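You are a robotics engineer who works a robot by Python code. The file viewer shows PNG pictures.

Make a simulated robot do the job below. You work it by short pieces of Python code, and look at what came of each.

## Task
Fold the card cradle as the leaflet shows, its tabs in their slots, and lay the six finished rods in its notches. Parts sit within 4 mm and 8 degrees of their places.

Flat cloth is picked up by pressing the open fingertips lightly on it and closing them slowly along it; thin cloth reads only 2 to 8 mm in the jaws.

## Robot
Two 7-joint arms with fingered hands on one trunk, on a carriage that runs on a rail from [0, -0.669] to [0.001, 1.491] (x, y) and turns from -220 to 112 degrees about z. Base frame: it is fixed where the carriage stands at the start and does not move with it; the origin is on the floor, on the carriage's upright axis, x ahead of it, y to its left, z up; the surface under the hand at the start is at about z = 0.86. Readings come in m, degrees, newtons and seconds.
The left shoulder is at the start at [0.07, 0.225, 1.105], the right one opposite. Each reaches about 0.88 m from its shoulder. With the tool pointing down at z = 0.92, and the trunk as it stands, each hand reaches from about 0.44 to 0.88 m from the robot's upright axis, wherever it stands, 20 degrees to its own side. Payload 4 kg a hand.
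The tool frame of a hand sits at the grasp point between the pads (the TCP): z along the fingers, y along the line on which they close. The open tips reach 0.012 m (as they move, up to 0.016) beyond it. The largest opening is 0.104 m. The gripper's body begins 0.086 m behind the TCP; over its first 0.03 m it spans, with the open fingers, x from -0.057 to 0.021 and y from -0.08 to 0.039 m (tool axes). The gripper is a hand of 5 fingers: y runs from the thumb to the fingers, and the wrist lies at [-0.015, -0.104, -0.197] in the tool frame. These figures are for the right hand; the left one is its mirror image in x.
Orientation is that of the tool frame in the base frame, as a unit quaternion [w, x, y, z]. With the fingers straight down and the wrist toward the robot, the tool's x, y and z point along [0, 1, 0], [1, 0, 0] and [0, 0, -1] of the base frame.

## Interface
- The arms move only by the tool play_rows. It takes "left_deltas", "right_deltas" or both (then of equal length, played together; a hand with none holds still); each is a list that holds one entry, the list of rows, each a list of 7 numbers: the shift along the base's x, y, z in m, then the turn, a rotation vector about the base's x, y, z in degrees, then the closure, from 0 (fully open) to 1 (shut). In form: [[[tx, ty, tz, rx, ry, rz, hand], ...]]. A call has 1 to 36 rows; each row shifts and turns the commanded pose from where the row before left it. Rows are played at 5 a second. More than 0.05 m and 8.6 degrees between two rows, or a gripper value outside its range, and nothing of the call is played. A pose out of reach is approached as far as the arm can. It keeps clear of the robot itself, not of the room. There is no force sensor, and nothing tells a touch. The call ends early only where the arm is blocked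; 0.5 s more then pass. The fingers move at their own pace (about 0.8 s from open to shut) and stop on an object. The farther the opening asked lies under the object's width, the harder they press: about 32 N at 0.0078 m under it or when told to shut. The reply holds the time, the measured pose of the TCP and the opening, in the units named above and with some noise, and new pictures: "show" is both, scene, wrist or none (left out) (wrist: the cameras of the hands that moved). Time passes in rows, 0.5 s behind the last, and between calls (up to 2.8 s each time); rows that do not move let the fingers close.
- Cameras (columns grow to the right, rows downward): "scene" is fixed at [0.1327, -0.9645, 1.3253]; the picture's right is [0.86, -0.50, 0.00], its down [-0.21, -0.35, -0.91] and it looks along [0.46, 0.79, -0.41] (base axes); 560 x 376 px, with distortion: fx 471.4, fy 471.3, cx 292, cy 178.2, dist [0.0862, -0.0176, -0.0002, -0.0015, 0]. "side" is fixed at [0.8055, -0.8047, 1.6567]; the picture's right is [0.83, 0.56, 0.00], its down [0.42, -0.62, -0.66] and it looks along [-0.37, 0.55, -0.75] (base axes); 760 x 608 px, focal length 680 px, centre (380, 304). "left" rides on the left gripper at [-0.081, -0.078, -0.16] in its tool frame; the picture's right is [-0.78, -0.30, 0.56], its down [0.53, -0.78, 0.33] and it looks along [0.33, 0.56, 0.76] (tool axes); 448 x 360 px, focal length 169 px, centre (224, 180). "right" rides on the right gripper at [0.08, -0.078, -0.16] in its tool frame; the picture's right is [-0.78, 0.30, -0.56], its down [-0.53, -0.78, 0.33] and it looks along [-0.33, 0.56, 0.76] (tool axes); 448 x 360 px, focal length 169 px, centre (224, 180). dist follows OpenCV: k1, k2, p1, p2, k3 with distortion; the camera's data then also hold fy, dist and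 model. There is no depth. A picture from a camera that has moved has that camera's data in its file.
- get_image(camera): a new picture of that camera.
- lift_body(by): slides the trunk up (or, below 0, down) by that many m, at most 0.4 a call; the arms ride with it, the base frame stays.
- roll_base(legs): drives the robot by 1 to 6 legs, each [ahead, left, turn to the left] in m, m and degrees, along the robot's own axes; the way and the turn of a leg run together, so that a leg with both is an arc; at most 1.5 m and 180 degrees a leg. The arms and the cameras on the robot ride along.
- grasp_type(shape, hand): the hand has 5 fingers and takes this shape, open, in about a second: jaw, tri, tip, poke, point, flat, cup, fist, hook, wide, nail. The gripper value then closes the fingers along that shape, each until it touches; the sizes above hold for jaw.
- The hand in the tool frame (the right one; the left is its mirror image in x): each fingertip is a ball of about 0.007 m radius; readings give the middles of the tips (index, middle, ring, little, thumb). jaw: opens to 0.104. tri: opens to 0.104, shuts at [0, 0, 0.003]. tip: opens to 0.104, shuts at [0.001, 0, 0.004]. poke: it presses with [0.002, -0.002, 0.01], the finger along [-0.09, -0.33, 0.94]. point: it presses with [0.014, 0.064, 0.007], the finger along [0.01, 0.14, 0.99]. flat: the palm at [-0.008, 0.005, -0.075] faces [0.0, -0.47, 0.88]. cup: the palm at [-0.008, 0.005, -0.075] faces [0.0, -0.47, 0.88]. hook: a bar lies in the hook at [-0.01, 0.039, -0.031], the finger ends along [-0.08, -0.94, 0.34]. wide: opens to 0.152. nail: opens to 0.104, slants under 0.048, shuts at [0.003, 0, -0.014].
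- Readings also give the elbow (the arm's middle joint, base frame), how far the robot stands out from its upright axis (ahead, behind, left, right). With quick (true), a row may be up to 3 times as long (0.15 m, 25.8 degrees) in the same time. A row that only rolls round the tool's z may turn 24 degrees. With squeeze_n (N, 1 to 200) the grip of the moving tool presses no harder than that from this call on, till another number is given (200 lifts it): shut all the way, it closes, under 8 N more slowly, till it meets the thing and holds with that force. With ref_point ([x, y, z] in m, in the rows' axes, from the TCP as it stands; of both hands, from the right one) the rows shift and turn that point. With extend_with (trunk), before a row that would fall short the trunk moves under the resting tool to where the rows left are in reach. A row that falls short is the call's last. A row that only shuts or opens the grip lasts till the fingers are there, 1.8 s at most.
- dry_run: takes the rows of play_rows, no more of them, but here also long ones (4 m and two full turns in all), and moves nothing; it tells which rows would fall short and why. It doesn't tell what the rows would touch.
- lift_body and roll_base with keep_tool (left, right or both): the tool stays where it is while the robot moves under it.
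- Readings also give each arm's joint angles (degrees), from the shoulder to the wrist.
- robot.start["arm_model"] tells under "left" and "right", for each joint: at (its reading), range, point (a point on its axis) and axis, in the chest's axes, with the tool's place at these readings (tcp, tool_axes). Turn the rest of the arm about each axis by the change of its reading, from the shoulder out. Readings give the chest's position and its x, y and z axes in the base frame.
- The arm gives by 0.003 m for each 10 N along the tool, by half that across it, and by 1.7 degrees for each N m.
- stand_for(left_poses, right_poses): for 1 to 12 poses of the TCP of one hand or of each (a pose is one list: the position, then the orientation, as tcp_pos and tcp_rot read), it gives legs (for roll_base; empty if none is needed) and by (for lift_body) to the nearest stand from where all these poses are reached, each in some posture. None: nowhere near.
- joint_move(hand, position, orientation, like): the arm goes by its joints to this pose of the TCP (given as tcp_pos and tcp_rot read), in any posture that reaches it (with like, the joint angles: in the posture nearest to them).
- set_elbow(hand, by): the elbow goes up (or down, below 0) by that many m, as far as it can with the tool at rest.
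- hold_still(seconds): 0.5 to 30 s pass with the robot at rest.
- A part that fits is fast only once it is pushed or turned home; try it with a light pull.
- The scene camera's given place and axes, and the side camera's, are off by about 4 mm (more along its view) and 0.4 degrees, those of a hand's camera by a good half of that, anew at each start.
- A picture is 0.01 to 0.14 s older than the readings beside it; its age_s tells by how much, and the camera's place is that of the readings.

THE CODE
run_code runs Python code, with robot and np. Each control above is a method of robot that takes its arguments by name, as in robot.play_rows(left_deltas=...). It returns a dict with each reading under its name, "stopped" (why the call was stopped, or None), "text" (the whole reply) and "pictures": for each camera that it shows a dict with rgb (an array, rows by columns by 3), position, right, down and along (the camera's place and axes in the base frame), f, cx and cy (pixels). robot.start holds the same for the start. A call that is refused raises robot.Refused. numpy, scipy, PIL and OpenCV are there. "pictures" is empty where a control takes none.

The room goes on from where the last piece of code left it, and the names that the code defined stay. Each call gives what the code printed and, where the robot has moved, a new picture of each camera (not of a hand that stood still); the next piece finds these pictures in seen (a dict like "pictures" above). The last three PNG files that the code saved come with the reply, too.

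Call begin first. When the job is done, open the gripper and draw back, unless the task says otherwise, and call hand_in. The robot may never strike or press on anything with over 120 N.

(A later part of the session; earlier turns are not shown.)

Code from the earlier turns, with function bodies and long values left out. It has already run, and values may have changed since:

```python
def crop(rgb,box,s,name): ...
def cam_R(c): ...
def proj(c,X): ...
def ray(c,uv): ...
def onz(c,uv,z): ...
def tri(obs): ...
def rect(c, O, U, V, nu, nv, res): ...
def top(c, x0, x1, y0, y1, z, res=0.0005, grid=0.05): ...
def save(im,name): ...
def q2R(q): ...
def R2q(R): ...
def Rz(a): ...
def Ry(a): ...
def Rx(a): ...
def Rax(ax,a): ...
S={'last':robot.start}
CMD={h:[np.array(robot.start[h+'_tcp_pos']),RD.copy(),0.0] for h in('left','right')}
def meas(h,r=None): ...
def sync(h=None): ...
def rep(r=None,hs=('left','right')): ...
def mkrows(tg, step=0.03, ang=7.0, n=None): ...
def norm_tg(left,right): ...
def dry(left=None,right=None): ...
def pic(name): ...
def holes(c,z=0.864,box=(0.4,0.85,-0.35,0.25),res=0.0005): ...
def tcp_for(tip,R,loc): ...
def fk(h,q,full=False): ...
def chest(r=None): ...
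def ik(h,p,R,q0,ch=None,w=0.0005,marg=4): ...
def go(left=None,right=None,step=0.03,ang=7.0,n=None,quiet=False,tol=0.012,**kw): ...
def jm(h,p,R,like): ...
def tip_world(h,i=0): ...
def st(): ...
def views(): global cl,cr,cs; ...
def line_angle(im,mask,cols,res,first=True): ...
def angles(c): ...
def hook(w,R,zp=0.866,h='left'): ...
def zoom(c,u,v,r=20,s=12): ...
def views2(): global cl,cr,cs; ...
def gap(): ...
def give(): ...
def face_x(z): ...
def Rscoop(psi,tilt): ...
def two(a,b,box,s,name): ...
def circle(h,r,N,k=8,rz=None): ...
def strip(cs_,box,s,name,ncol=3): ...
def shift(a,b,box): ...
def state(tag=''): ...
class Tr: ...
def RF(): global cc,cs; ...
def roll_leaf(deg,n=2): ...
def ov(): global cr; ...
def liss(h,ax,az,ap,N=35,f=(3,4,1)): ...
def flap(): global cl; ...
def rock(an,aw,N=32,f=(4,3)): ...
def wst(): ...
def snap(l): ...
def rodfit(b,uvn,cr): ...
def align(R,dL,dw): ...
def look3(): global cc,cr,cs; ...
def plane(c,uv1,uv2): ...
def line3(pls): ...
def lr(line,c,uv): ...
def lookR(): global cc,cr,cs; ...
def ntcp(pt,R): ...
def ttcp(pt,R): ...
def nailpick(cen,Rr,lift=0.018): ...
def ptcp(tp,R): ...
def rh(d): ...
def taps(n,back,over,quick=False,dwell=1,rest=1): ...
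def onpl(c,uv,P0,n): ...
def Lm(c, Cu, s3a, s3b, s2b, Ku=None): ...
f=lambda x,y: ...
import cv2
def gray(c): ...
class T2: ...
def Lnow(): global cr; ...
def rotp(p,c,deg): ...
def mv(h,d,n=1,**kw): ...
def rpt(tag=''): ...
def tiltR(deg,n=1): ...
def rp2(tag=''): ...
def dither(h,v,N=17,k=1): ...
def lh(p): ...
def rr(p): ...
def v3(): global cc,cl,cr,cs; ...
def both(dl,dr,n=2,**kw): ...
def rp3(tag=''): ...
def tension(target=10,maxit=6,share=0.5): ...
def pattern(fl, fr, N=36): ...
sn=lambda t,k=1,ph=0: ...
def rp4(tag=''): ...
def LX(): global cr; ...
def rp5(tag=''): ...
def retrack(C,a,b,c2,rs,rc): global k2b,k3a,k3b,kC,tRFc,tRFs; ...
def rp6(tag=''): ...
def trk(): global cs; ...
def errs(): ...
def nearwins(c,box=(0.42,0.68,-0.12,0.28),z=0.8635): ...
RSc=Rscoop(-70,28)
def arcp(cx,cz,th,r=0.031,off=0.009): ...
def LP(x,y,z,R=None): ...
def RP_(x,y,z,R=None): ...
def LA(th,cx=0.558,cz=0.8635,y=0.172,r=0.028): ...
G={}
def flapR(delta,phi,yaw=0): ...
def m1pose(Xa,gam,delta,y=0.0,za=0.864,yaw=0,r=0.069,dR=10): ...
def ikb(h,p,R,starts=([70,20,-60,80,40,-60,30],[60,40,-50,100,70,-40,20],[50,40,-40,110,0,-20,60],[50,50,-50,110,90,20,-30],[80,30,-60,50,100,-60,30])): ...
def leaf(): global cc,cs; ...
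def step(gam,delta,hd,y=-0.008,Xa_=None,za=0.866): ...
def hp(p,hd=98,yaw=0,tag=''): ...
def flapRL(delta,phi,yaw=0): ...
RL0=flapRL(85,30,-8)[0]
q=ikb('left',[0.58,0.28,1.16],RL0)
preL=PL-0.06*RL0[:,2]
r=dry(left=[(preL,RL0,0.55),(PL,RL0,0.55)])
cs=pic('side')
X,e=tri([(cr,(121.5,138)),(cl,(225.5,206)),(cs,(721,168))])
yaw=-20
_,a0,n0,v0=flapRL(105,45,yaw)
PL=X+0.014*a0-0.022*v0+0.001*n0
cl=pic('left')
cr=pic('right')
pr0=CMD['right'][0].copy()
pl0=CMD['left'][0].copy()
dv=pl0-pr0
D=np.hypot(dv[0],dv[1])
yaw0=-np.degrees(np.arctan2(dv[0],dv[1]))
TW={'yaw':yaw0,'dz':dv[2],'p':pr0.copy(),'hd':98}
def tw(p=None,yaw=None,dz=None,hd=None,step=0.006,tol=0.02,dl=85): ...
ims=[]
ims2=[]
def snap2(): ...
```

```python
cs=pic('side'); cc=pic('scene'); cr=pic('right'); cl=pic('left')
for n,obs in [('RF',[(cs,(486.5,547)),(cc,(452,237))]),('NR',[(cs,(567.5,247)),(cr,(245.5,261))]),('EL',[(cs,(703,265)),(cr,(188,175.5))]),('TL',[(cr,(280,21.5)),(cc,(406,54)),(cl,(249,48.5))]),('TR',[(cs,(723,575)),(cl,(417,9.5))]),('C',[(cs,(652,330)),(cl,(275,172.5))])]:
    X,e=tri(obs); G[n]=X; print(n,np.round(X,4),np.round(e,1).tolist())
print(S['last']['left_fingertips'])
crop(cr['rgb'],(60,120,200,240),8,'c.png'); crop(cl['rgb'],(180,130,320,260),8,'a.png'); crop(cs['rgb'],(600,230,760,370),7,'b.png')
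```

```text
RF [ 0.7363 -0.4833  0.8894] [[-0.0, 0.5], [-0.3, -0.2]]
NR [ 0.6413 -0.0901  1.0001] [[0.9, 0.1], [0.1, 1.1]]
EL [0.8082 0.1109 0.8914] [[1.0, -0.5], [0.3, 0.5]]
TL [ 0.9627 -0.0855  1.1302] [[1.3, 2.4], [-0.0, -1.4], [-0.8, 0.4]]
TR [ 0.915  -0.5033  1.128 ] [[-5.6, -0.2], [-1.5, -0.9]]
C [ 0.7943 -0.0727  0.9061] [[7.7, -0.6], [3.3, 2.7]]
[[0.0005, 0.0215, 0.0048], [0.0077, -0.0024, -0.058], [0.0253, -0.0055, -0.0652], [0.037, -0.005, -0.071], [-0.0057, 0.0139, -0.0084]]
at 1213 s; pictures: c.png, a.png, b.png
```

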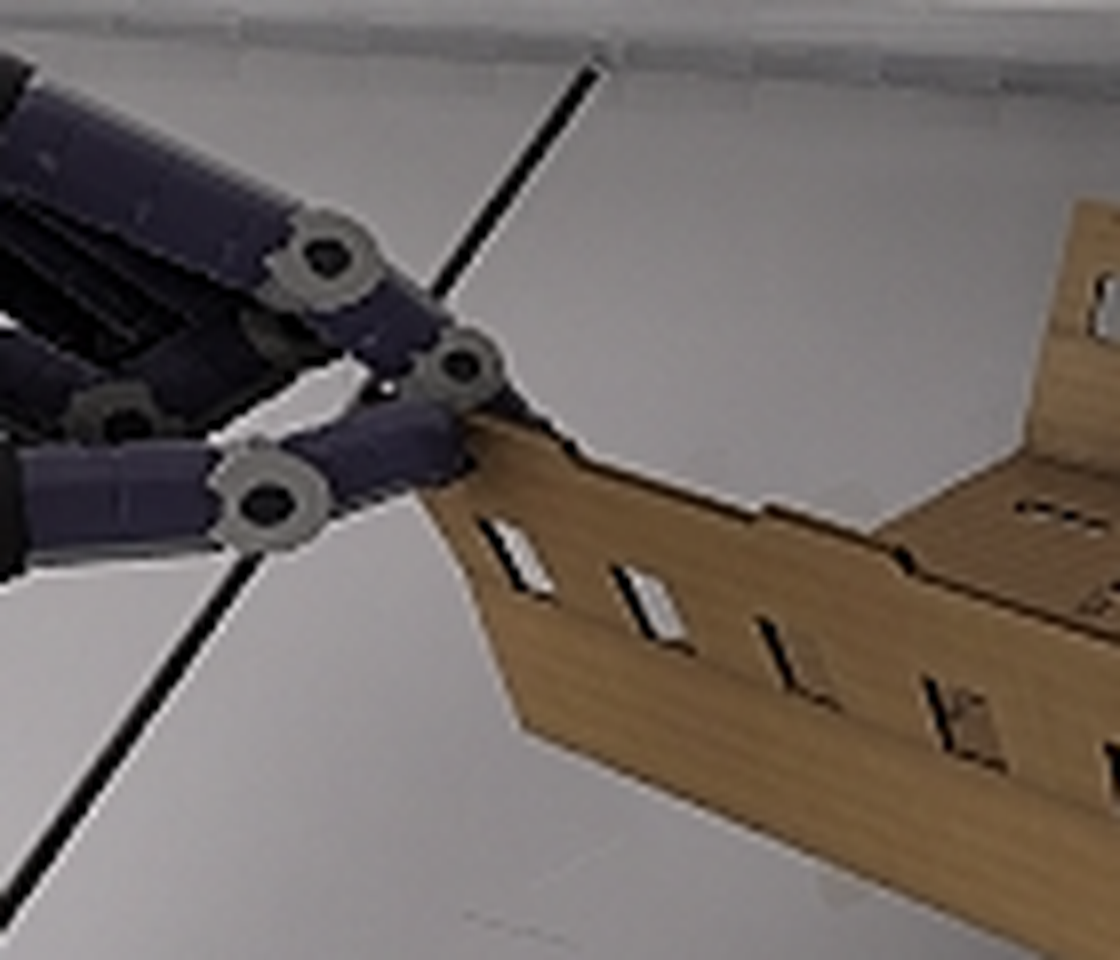

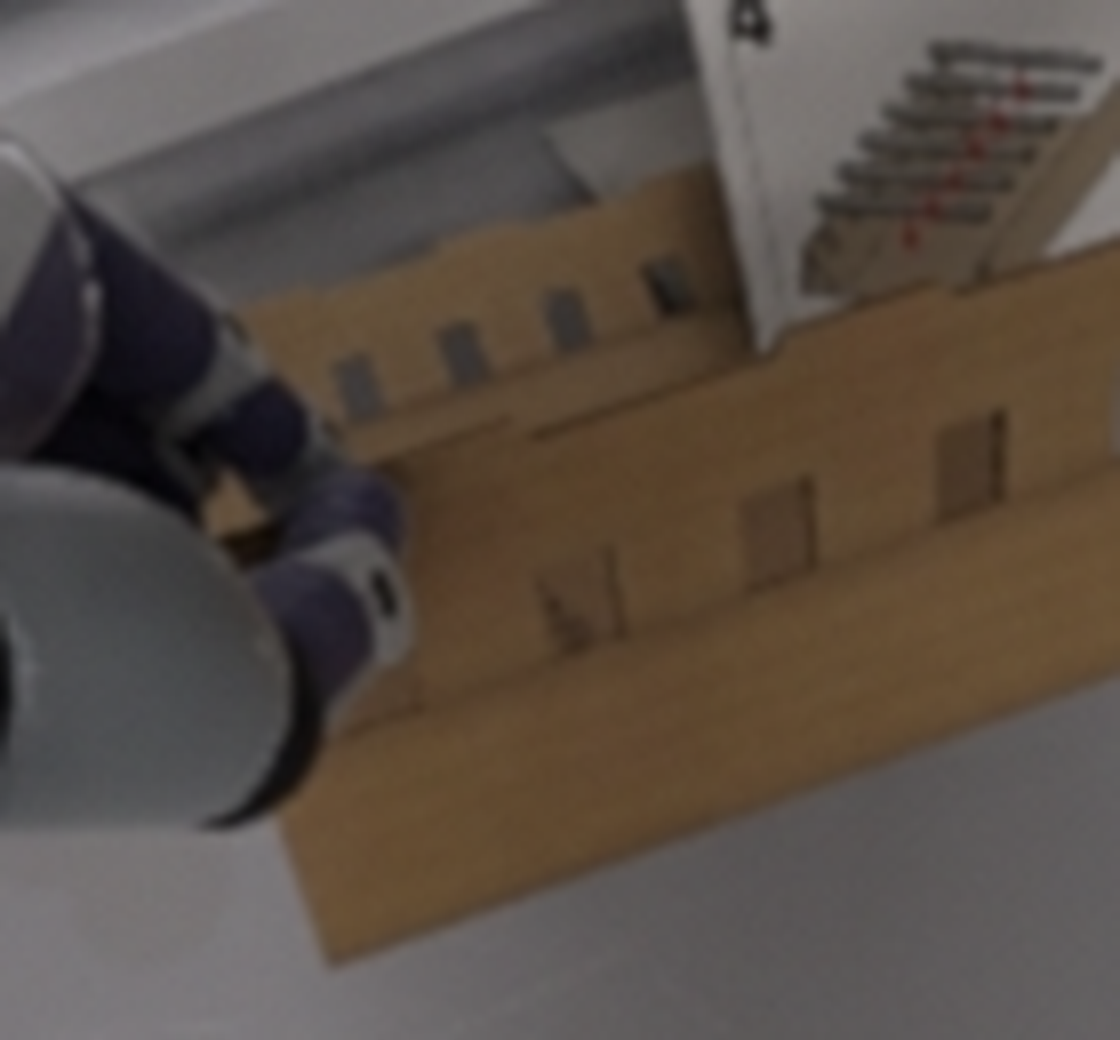

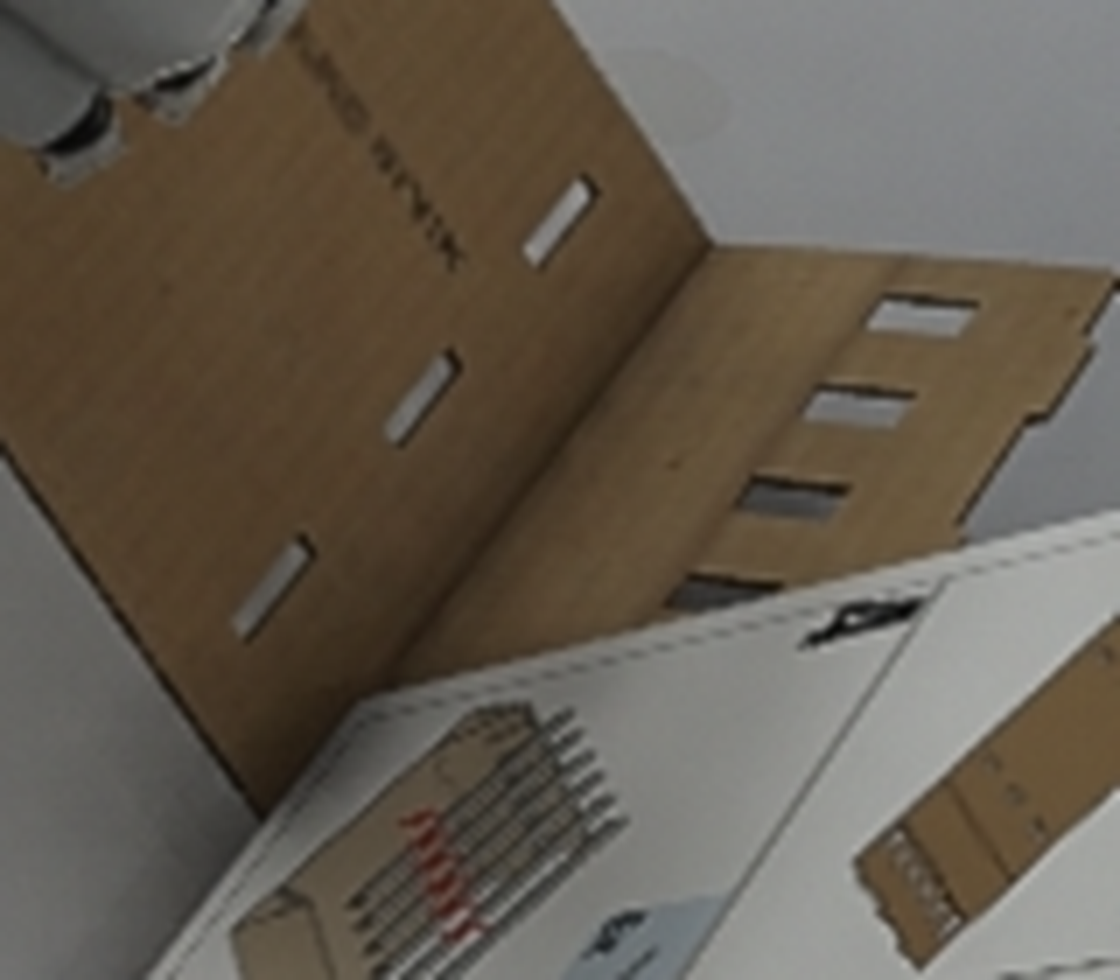

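```python
ims=[];ims2=[]
for p in ([0.71,-0.06,1.08],[0.74,-0.06,1.092],[0.77,-0.06,1.10]):
    tw(p,yaw=4,dz=0.0); snap2(); print(S['last']['left_fingertips'][0],S['last']['right_fingertips'][0])
strip(ims,(420,140,760,608),1.4,'a.png',3); strip(ims2,(260,30,560,260),1.7,'b.png',3)
```

```text
[ 0.71 -0.06  1.08] 4 [array([-1. , -0.5,  1.2]), array([-1.5, -1.5,  1.9])] 0.0089 0.0031
[0.0007, 0.0205, 0.005] [0.0052, 0.004, 0.0001]
[ 0.74  -0.06   1.092] 4 [array([-1.1,  1. , -0.9]), array([ 1.2, -1.9, -1. ])] 0.0077 0.0041
[0.0013, 0.0199, 0.0051] [0.006, 0.0058, 0.0023]
[ 0.77 -0.06  1.1 ] 4 [array([-0.5,  0.5, -0.6]), array([ 1.6, -0.4, -1.5])] 0.0076 0.004
[0.0001, 0.02, 0.0051] [0.006, 0.0058, 0.0023]
at 1219 s; pictures: scene, right, left, side, a.png, b.png
```

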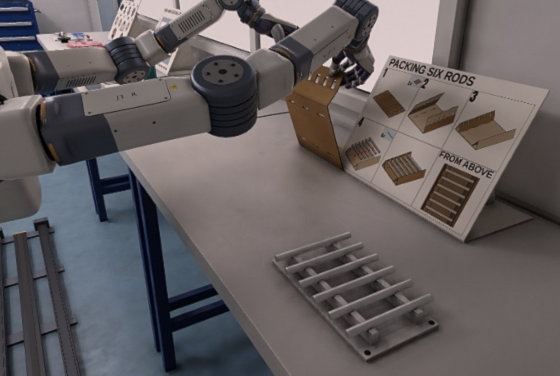

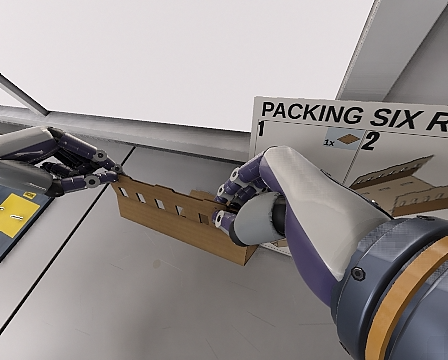

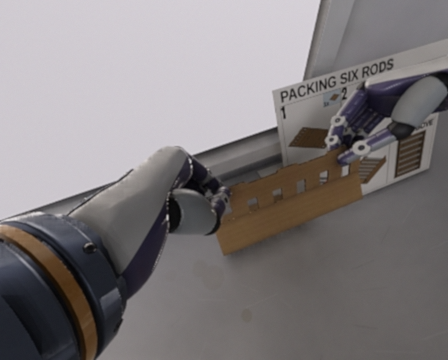

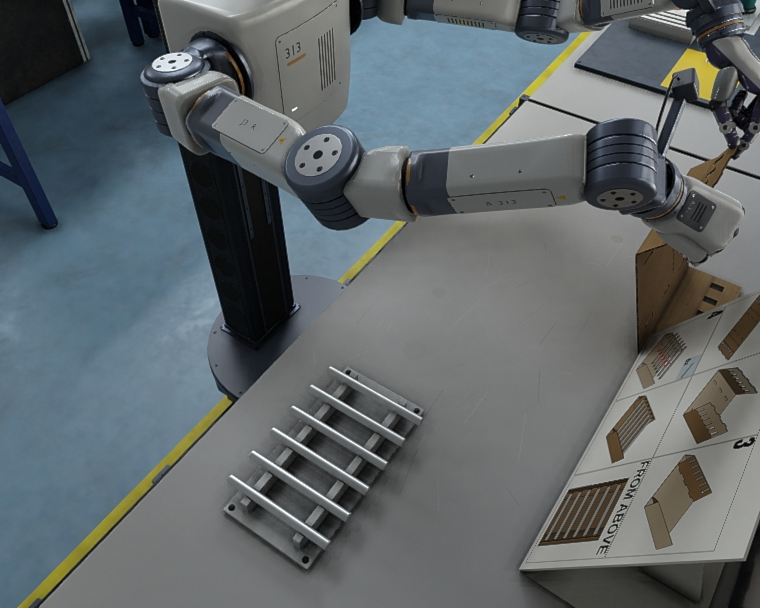

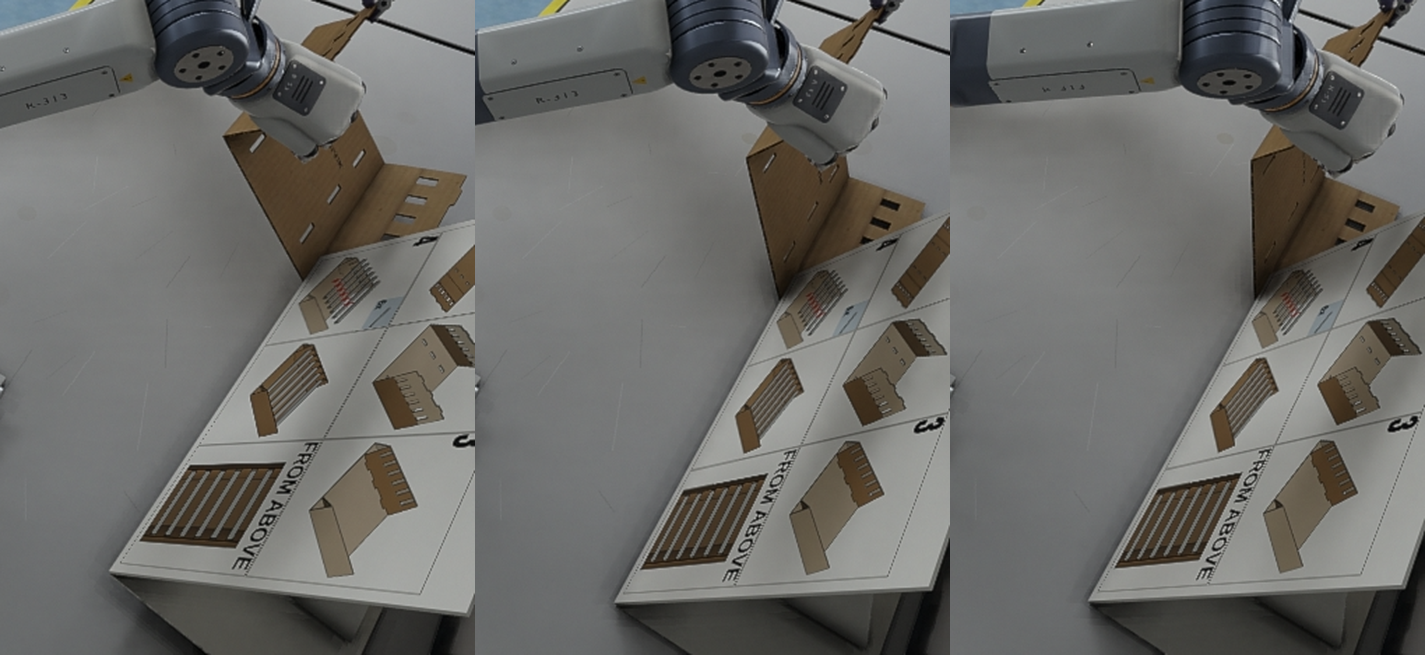

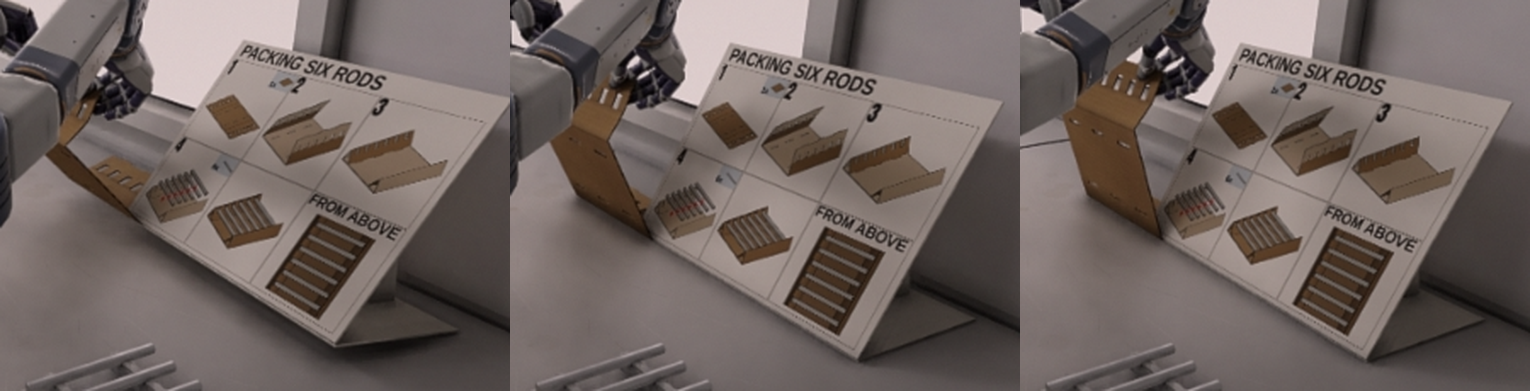

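```python
cs=pic('side'); cc=pic('scene'); cr=pic('right'); cl=pic('left')
crop(cs['rgb'],(620,220,760,380),7,'a.png'); crop(cc['rgb'],(275,60,385,190),9,'b.png')
two(ims[0],ims[1],(620,220,760,380),5,'c.png')
for n,obs in [('RF',[(cs,(519,570)),(cc,(464.5,241.5))]),('NR',[(cs,(635.5,253.5)),(cc,(328,106.5))]),('K',[(cs,(638,353)),(cc,(344,170))])]:
    X,e=tri(obs); G[n]=X; print(n,np.round(X,4),np.round(e,1).tolist())
```

```text
RF [ 0.7783 -0.4769  0.8646] [[-0.1, 1.4], [-0.8, -0.5]]
NR [ 0.7295 -0.0957  1.0353] [[0.2, 2.7], [-1.0, -1.2]]
K [ 0.7832 -0.0978  0.8659] [[0.1, 1.6], [-0.7, -0.7]]
at 1219 s; pictures: a.png, b.png, c.png
```

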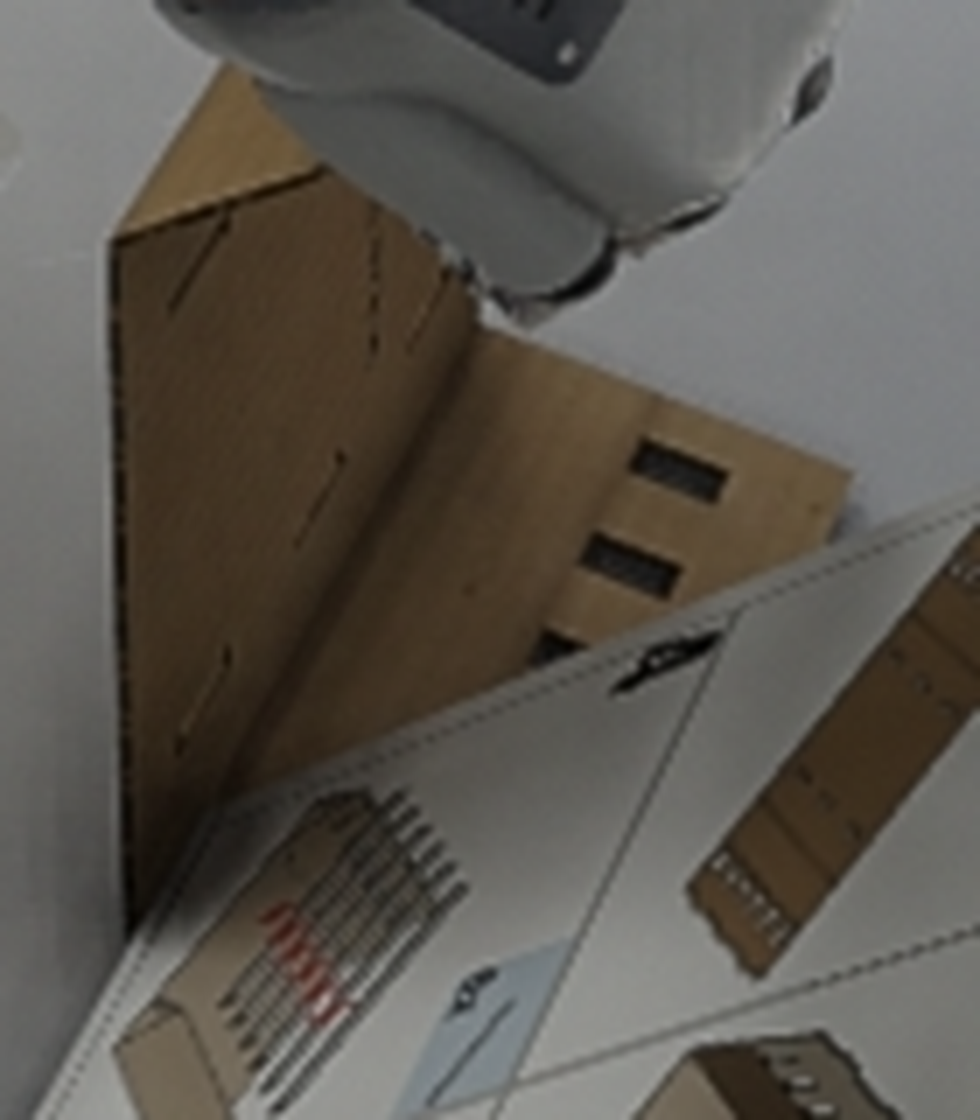

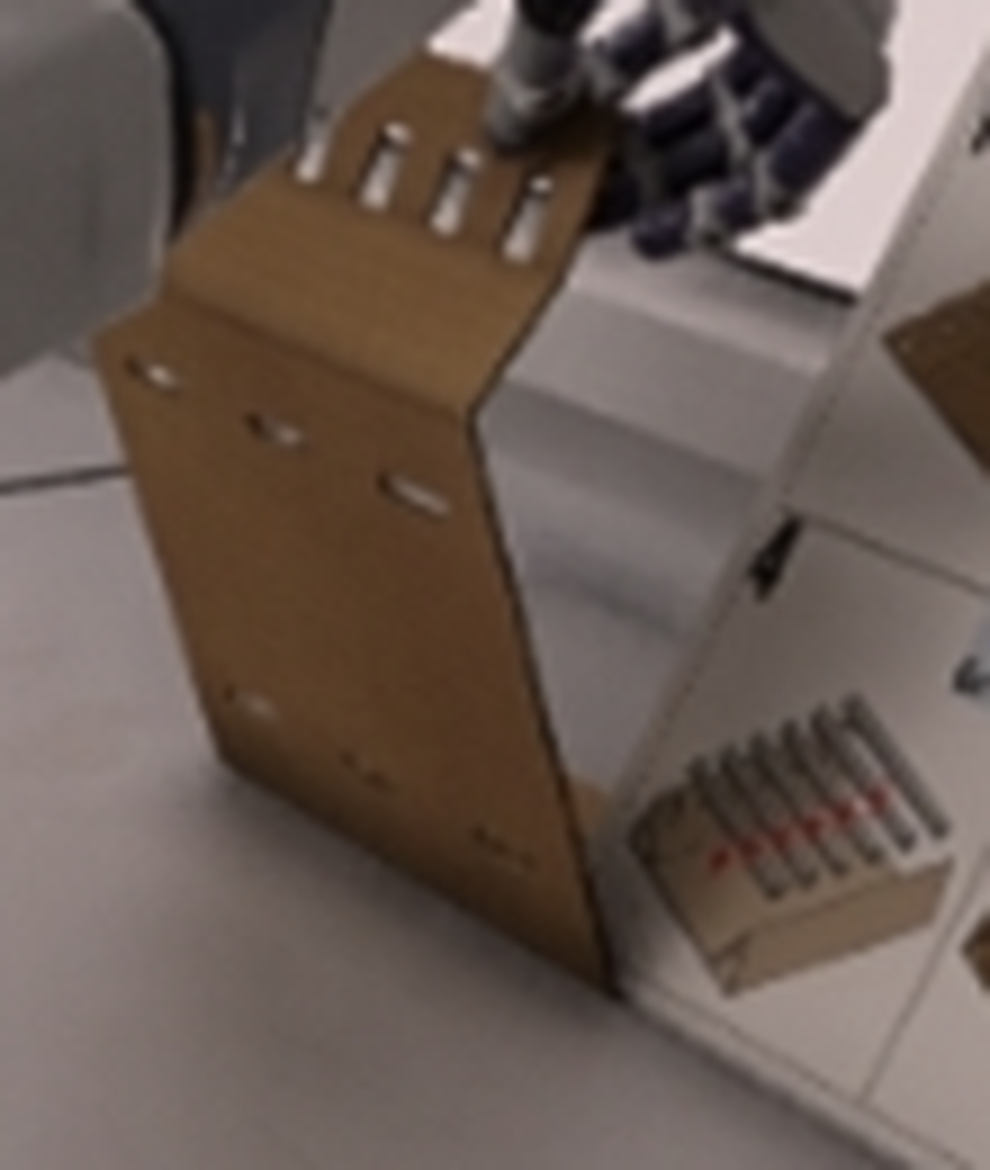

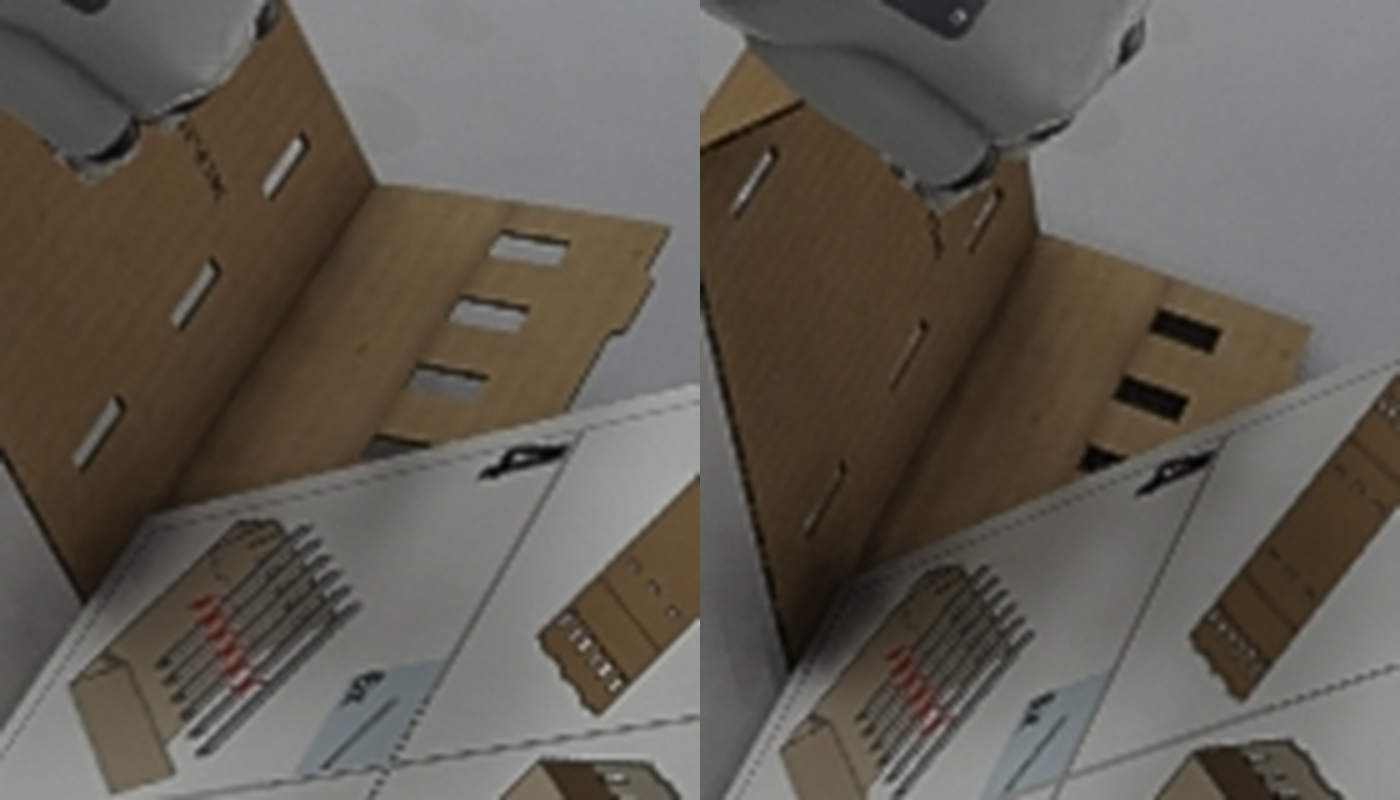

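```python
import inspect
cs={k:pic(k) for k in ['side','scene','left','right']}
crop(cs['side']['rgb'],(300,150,760,608),2,'a.png')
crop(cs['scene']['rgb'],(200,0,560,300),2.6,'b.png')
save(np.hstack([cv2.resize(cs['left']['rgb'],None,fx=1.7,fy=1.7,interpolation=cv2.INTER_CUBIC),cv2.resize(cs['right']['rgb'],None,fx=1.7,fy=1.7,interpolation=cv2.INTER_CUBIC)]),'c.png')
```

```text
at 1219 s; pictures: a.png, b.png, c.png
```

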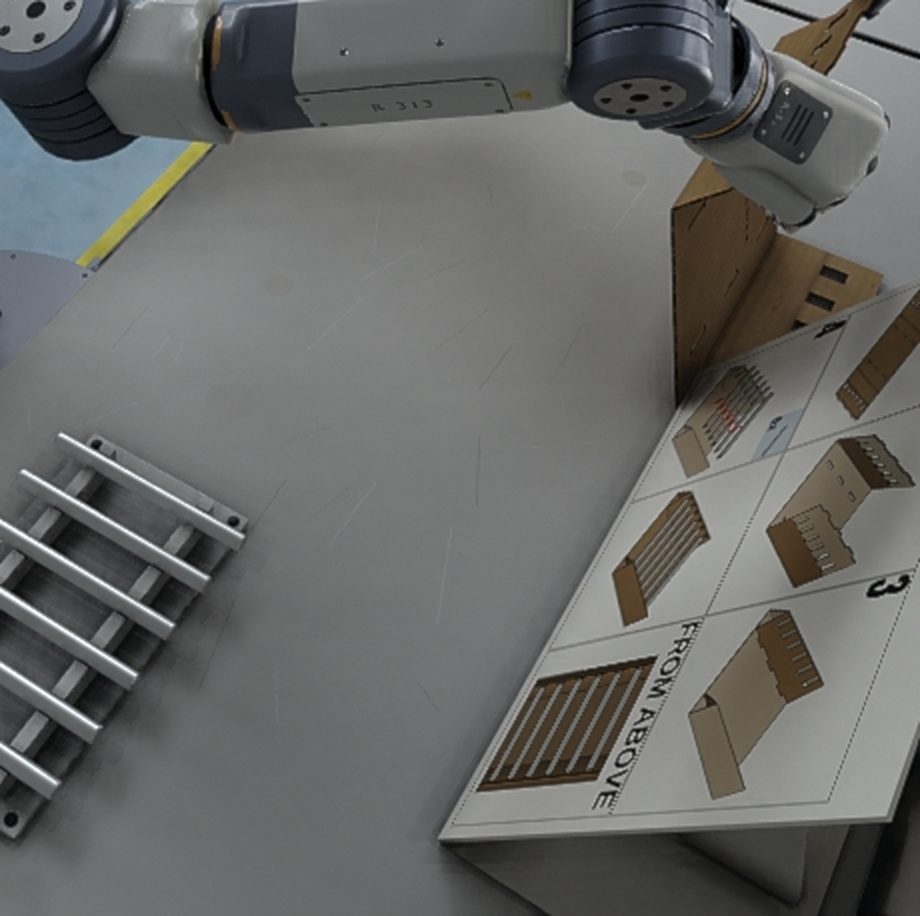

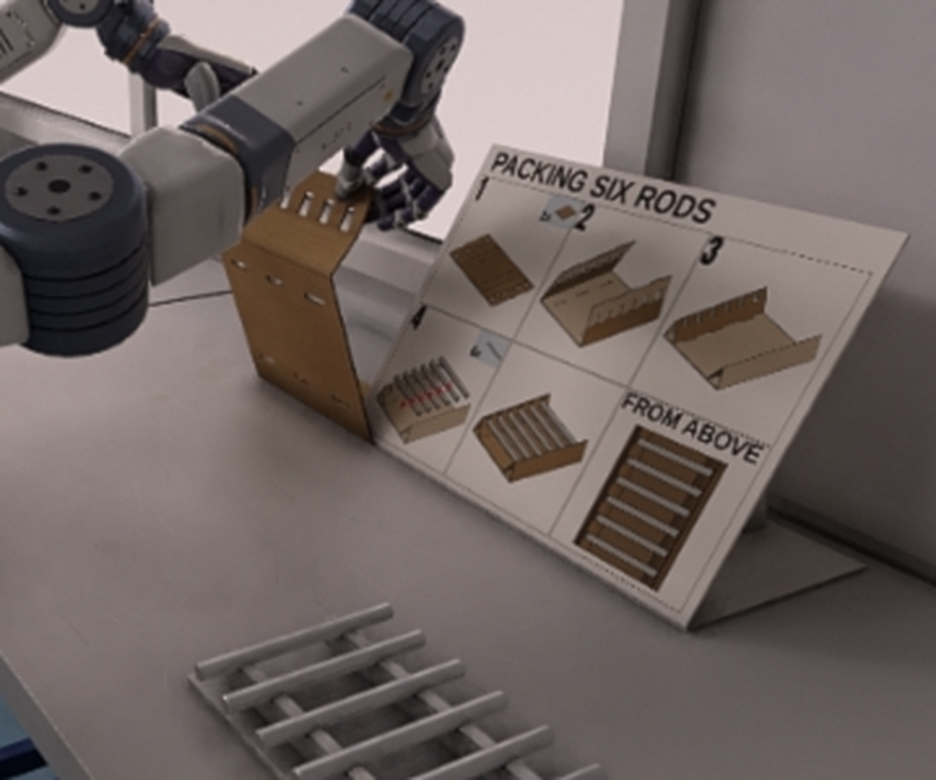

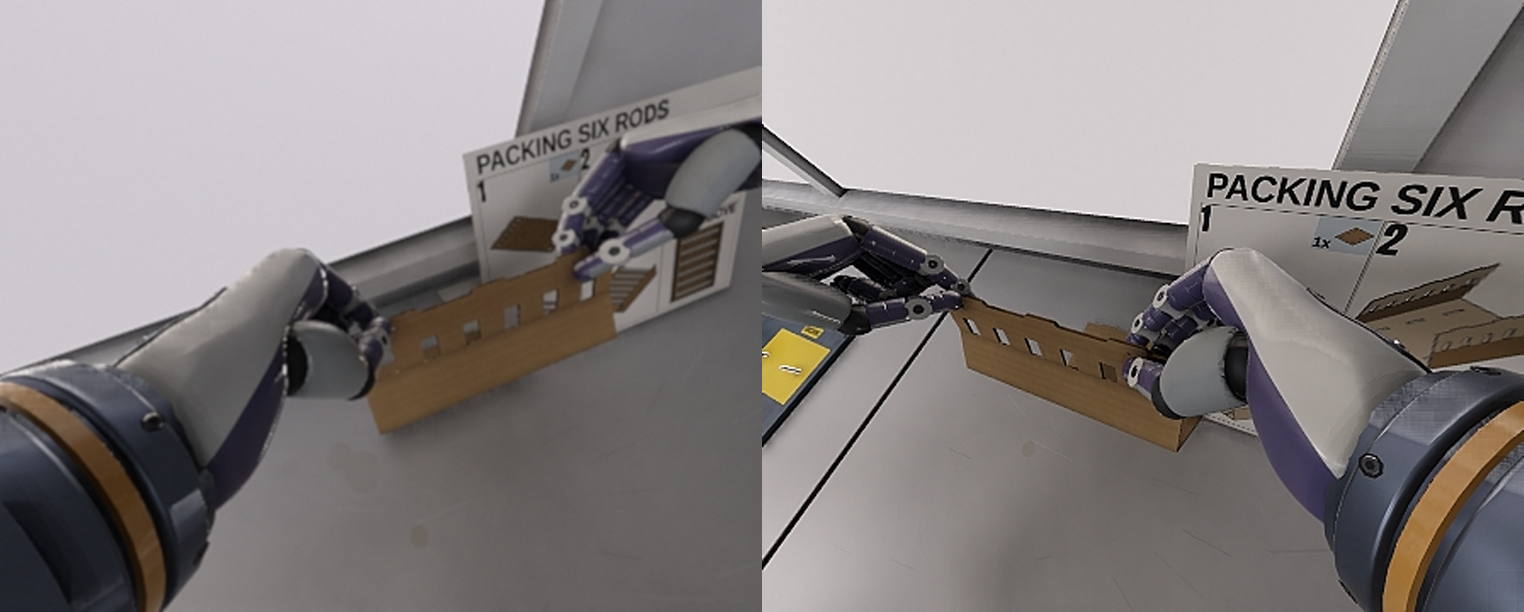

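```python
ims=[];ims2=[]
snap2()
for y in [-0.048,-0.036]:
    tw([0.77,y,1.10]); snap2()
strip(ims,(490,200,760,608),1.7,'a.png',3)
strip(ims2,(270,40,560,260),1.8,'b.png',3)
```

```text
[ 0.77  -0.048  1.1  ] 4 [array([-1. ,  1.3, -0.7]), array([ 2.4, -2.3, -0.7])] 0.0076 0.004
[ 0.77  -0.036  1.1  ] 4 [array([-1.4,  0.3, -0.1]), array([ 1.7, -1.9, -0.7])] 0.0076 0.004
at 1221 s; pictures: scene, right, left, side, a.png, b.png
```

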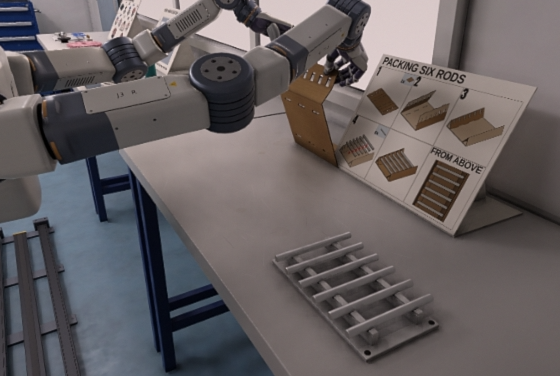

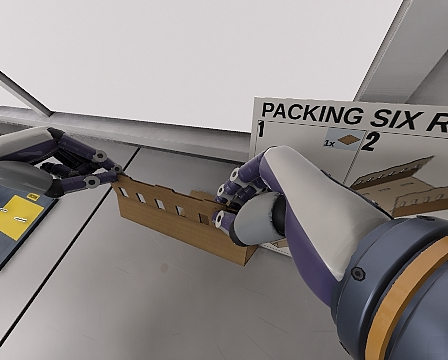

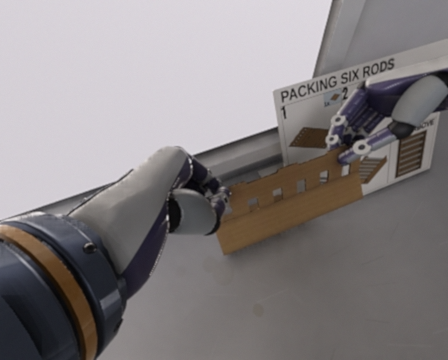

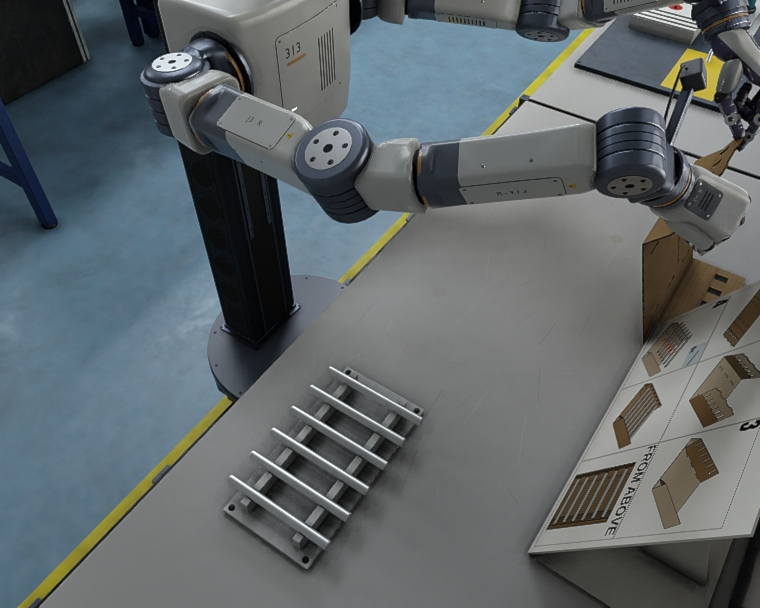

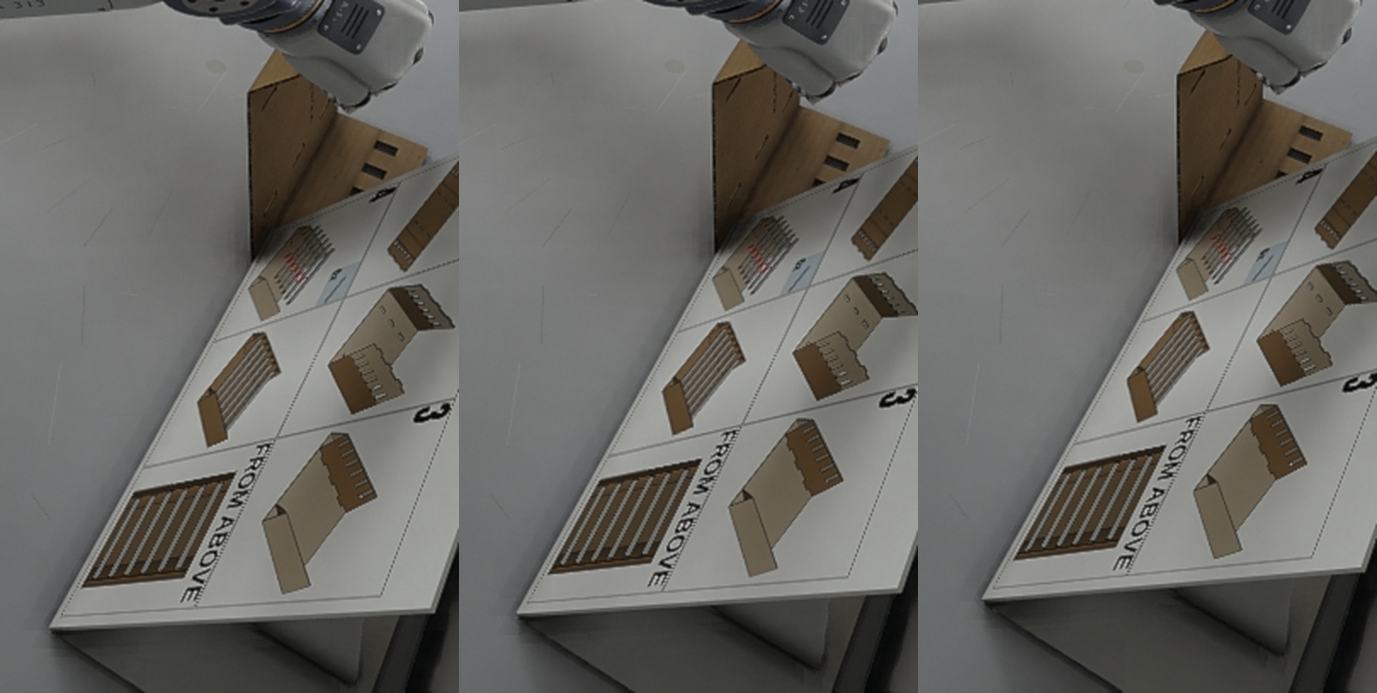

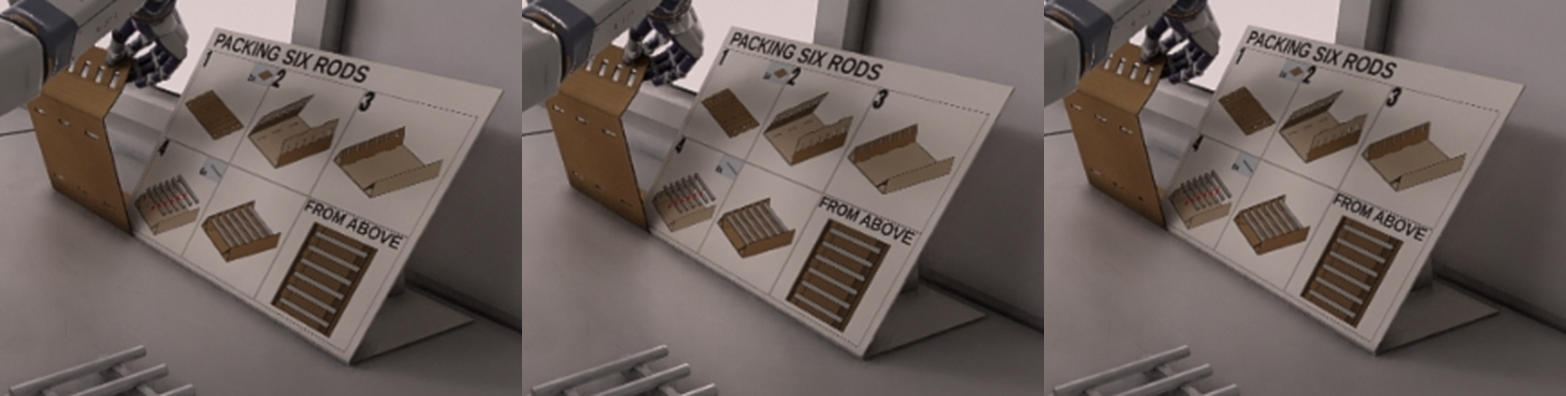

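```python
ims=[];ims2=[]
snap2()
for yw in [8,12]:
    tw([0.775,-0.036,1.10],yaw=yw); snap2()
strip(ims,(490,130,760,608),1.7,'a.png',3)
strip(ims2,(270,40,560,260),1.8,'b.png',3)
```

```text
[ 0.775 -0.036  1.1  ] 8 [array([-1.2,  0.8,  0.8]), array([ 1. , -2.9,  1.1])] 0.0076 0.004
[ 0.775 -0.036  1.1  ] 12 [array([-0.8,  0.5, -0.9]), array([-1. , -2.5, -1.2])] 0.0076 0.0038
at 1223 s; pictures: scene, right, left, side, a.png, b.png
```

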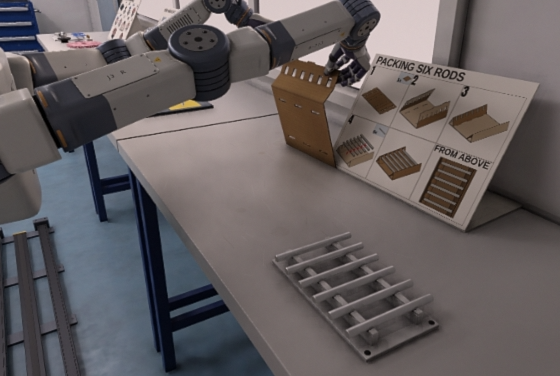

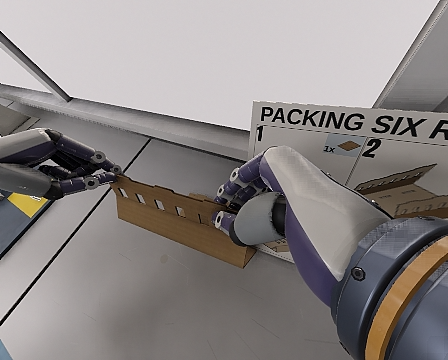

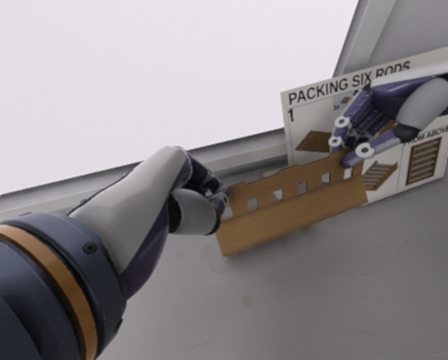

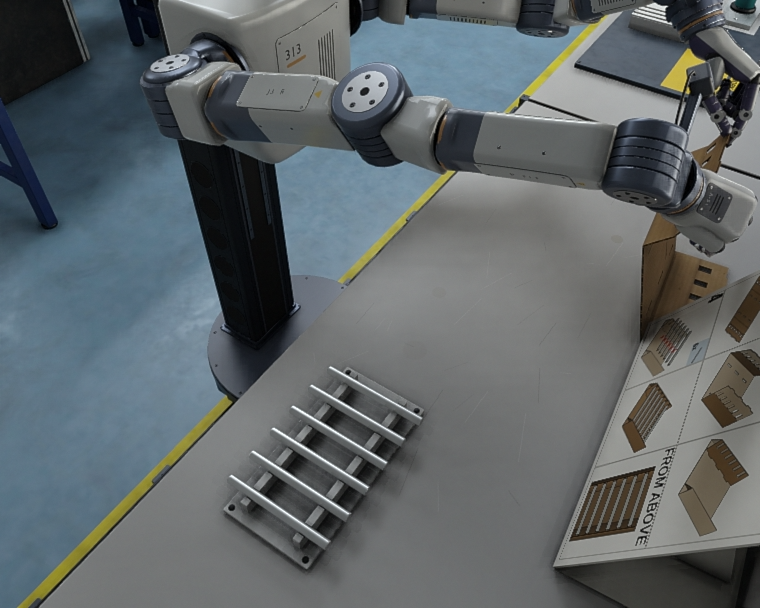

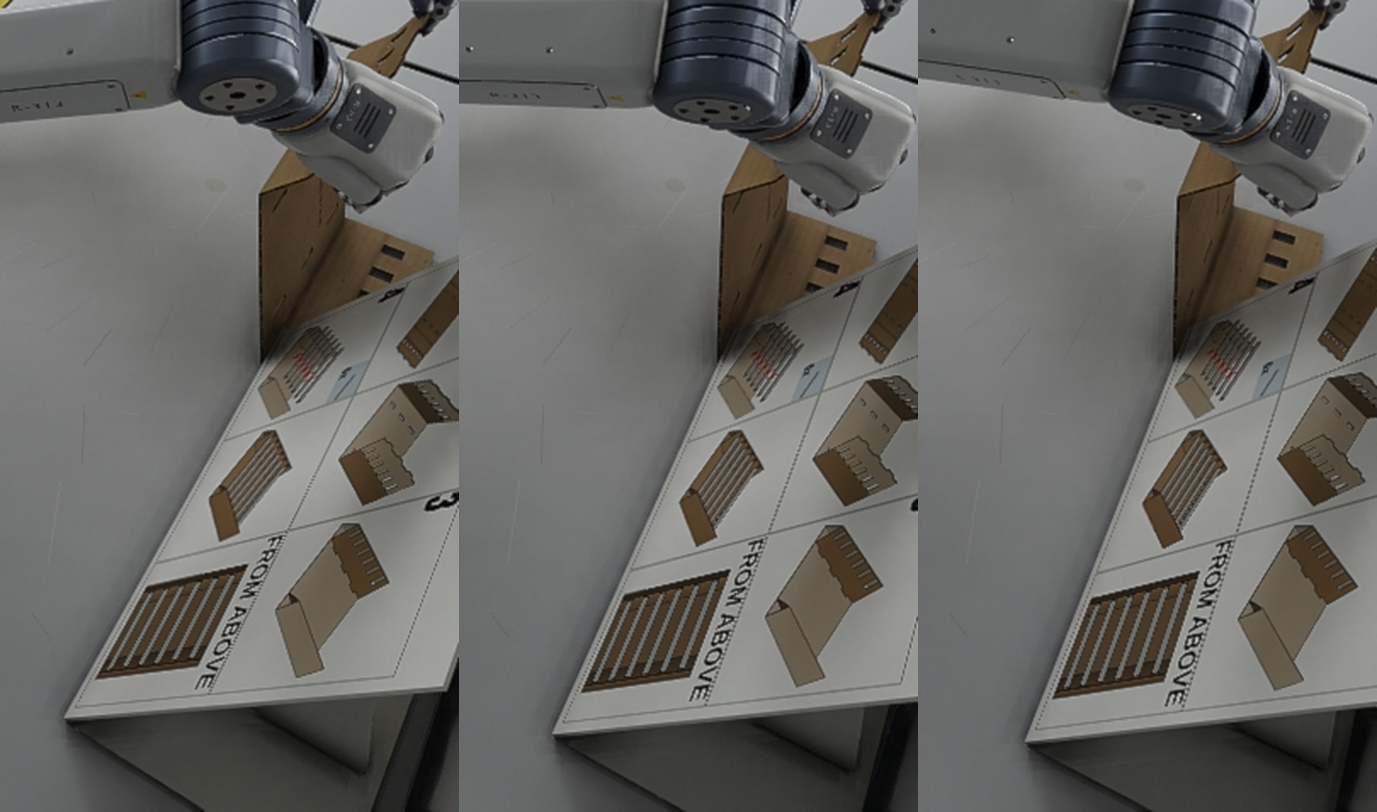

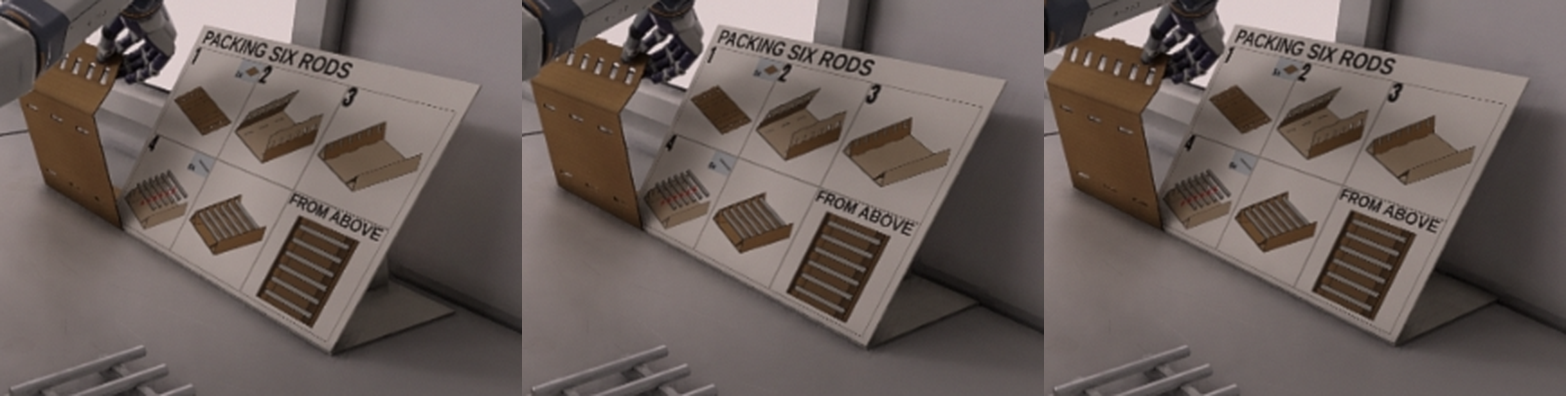

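```python
ims=[];ims2=[]
for yw in [15,18,21]:
    tw([0.775,-0.036,1.10],yaw=yw); snap2()
strip(ims,(490,130,760,608),1.7,'a.png',3)
strip(ims2,(270,40,560,260),1.8,'b.png',3)
```

```text
[ 0.775 -0.036  1.1  ] 15 [array([-0.4,  1.1, -1.4]), array([-3.4, -1.1, -1.4])] 0.0075 0.0035
[ 0.775 -0.036  1.1  ] 18 [array([-0.9,  1.8, -0.8]), array([-5.1, -3.4, -2.8])] 0.0073 0.0035
[ 0.775 -0.036  1.1  ] 21 [array([ 0.9,  1. , -1.8]), array([-7.4, -1.8, -2.6])] 0.0074 0.0035
at 1226 s; pictures: scene, right, left, side, a.png, b.png
```

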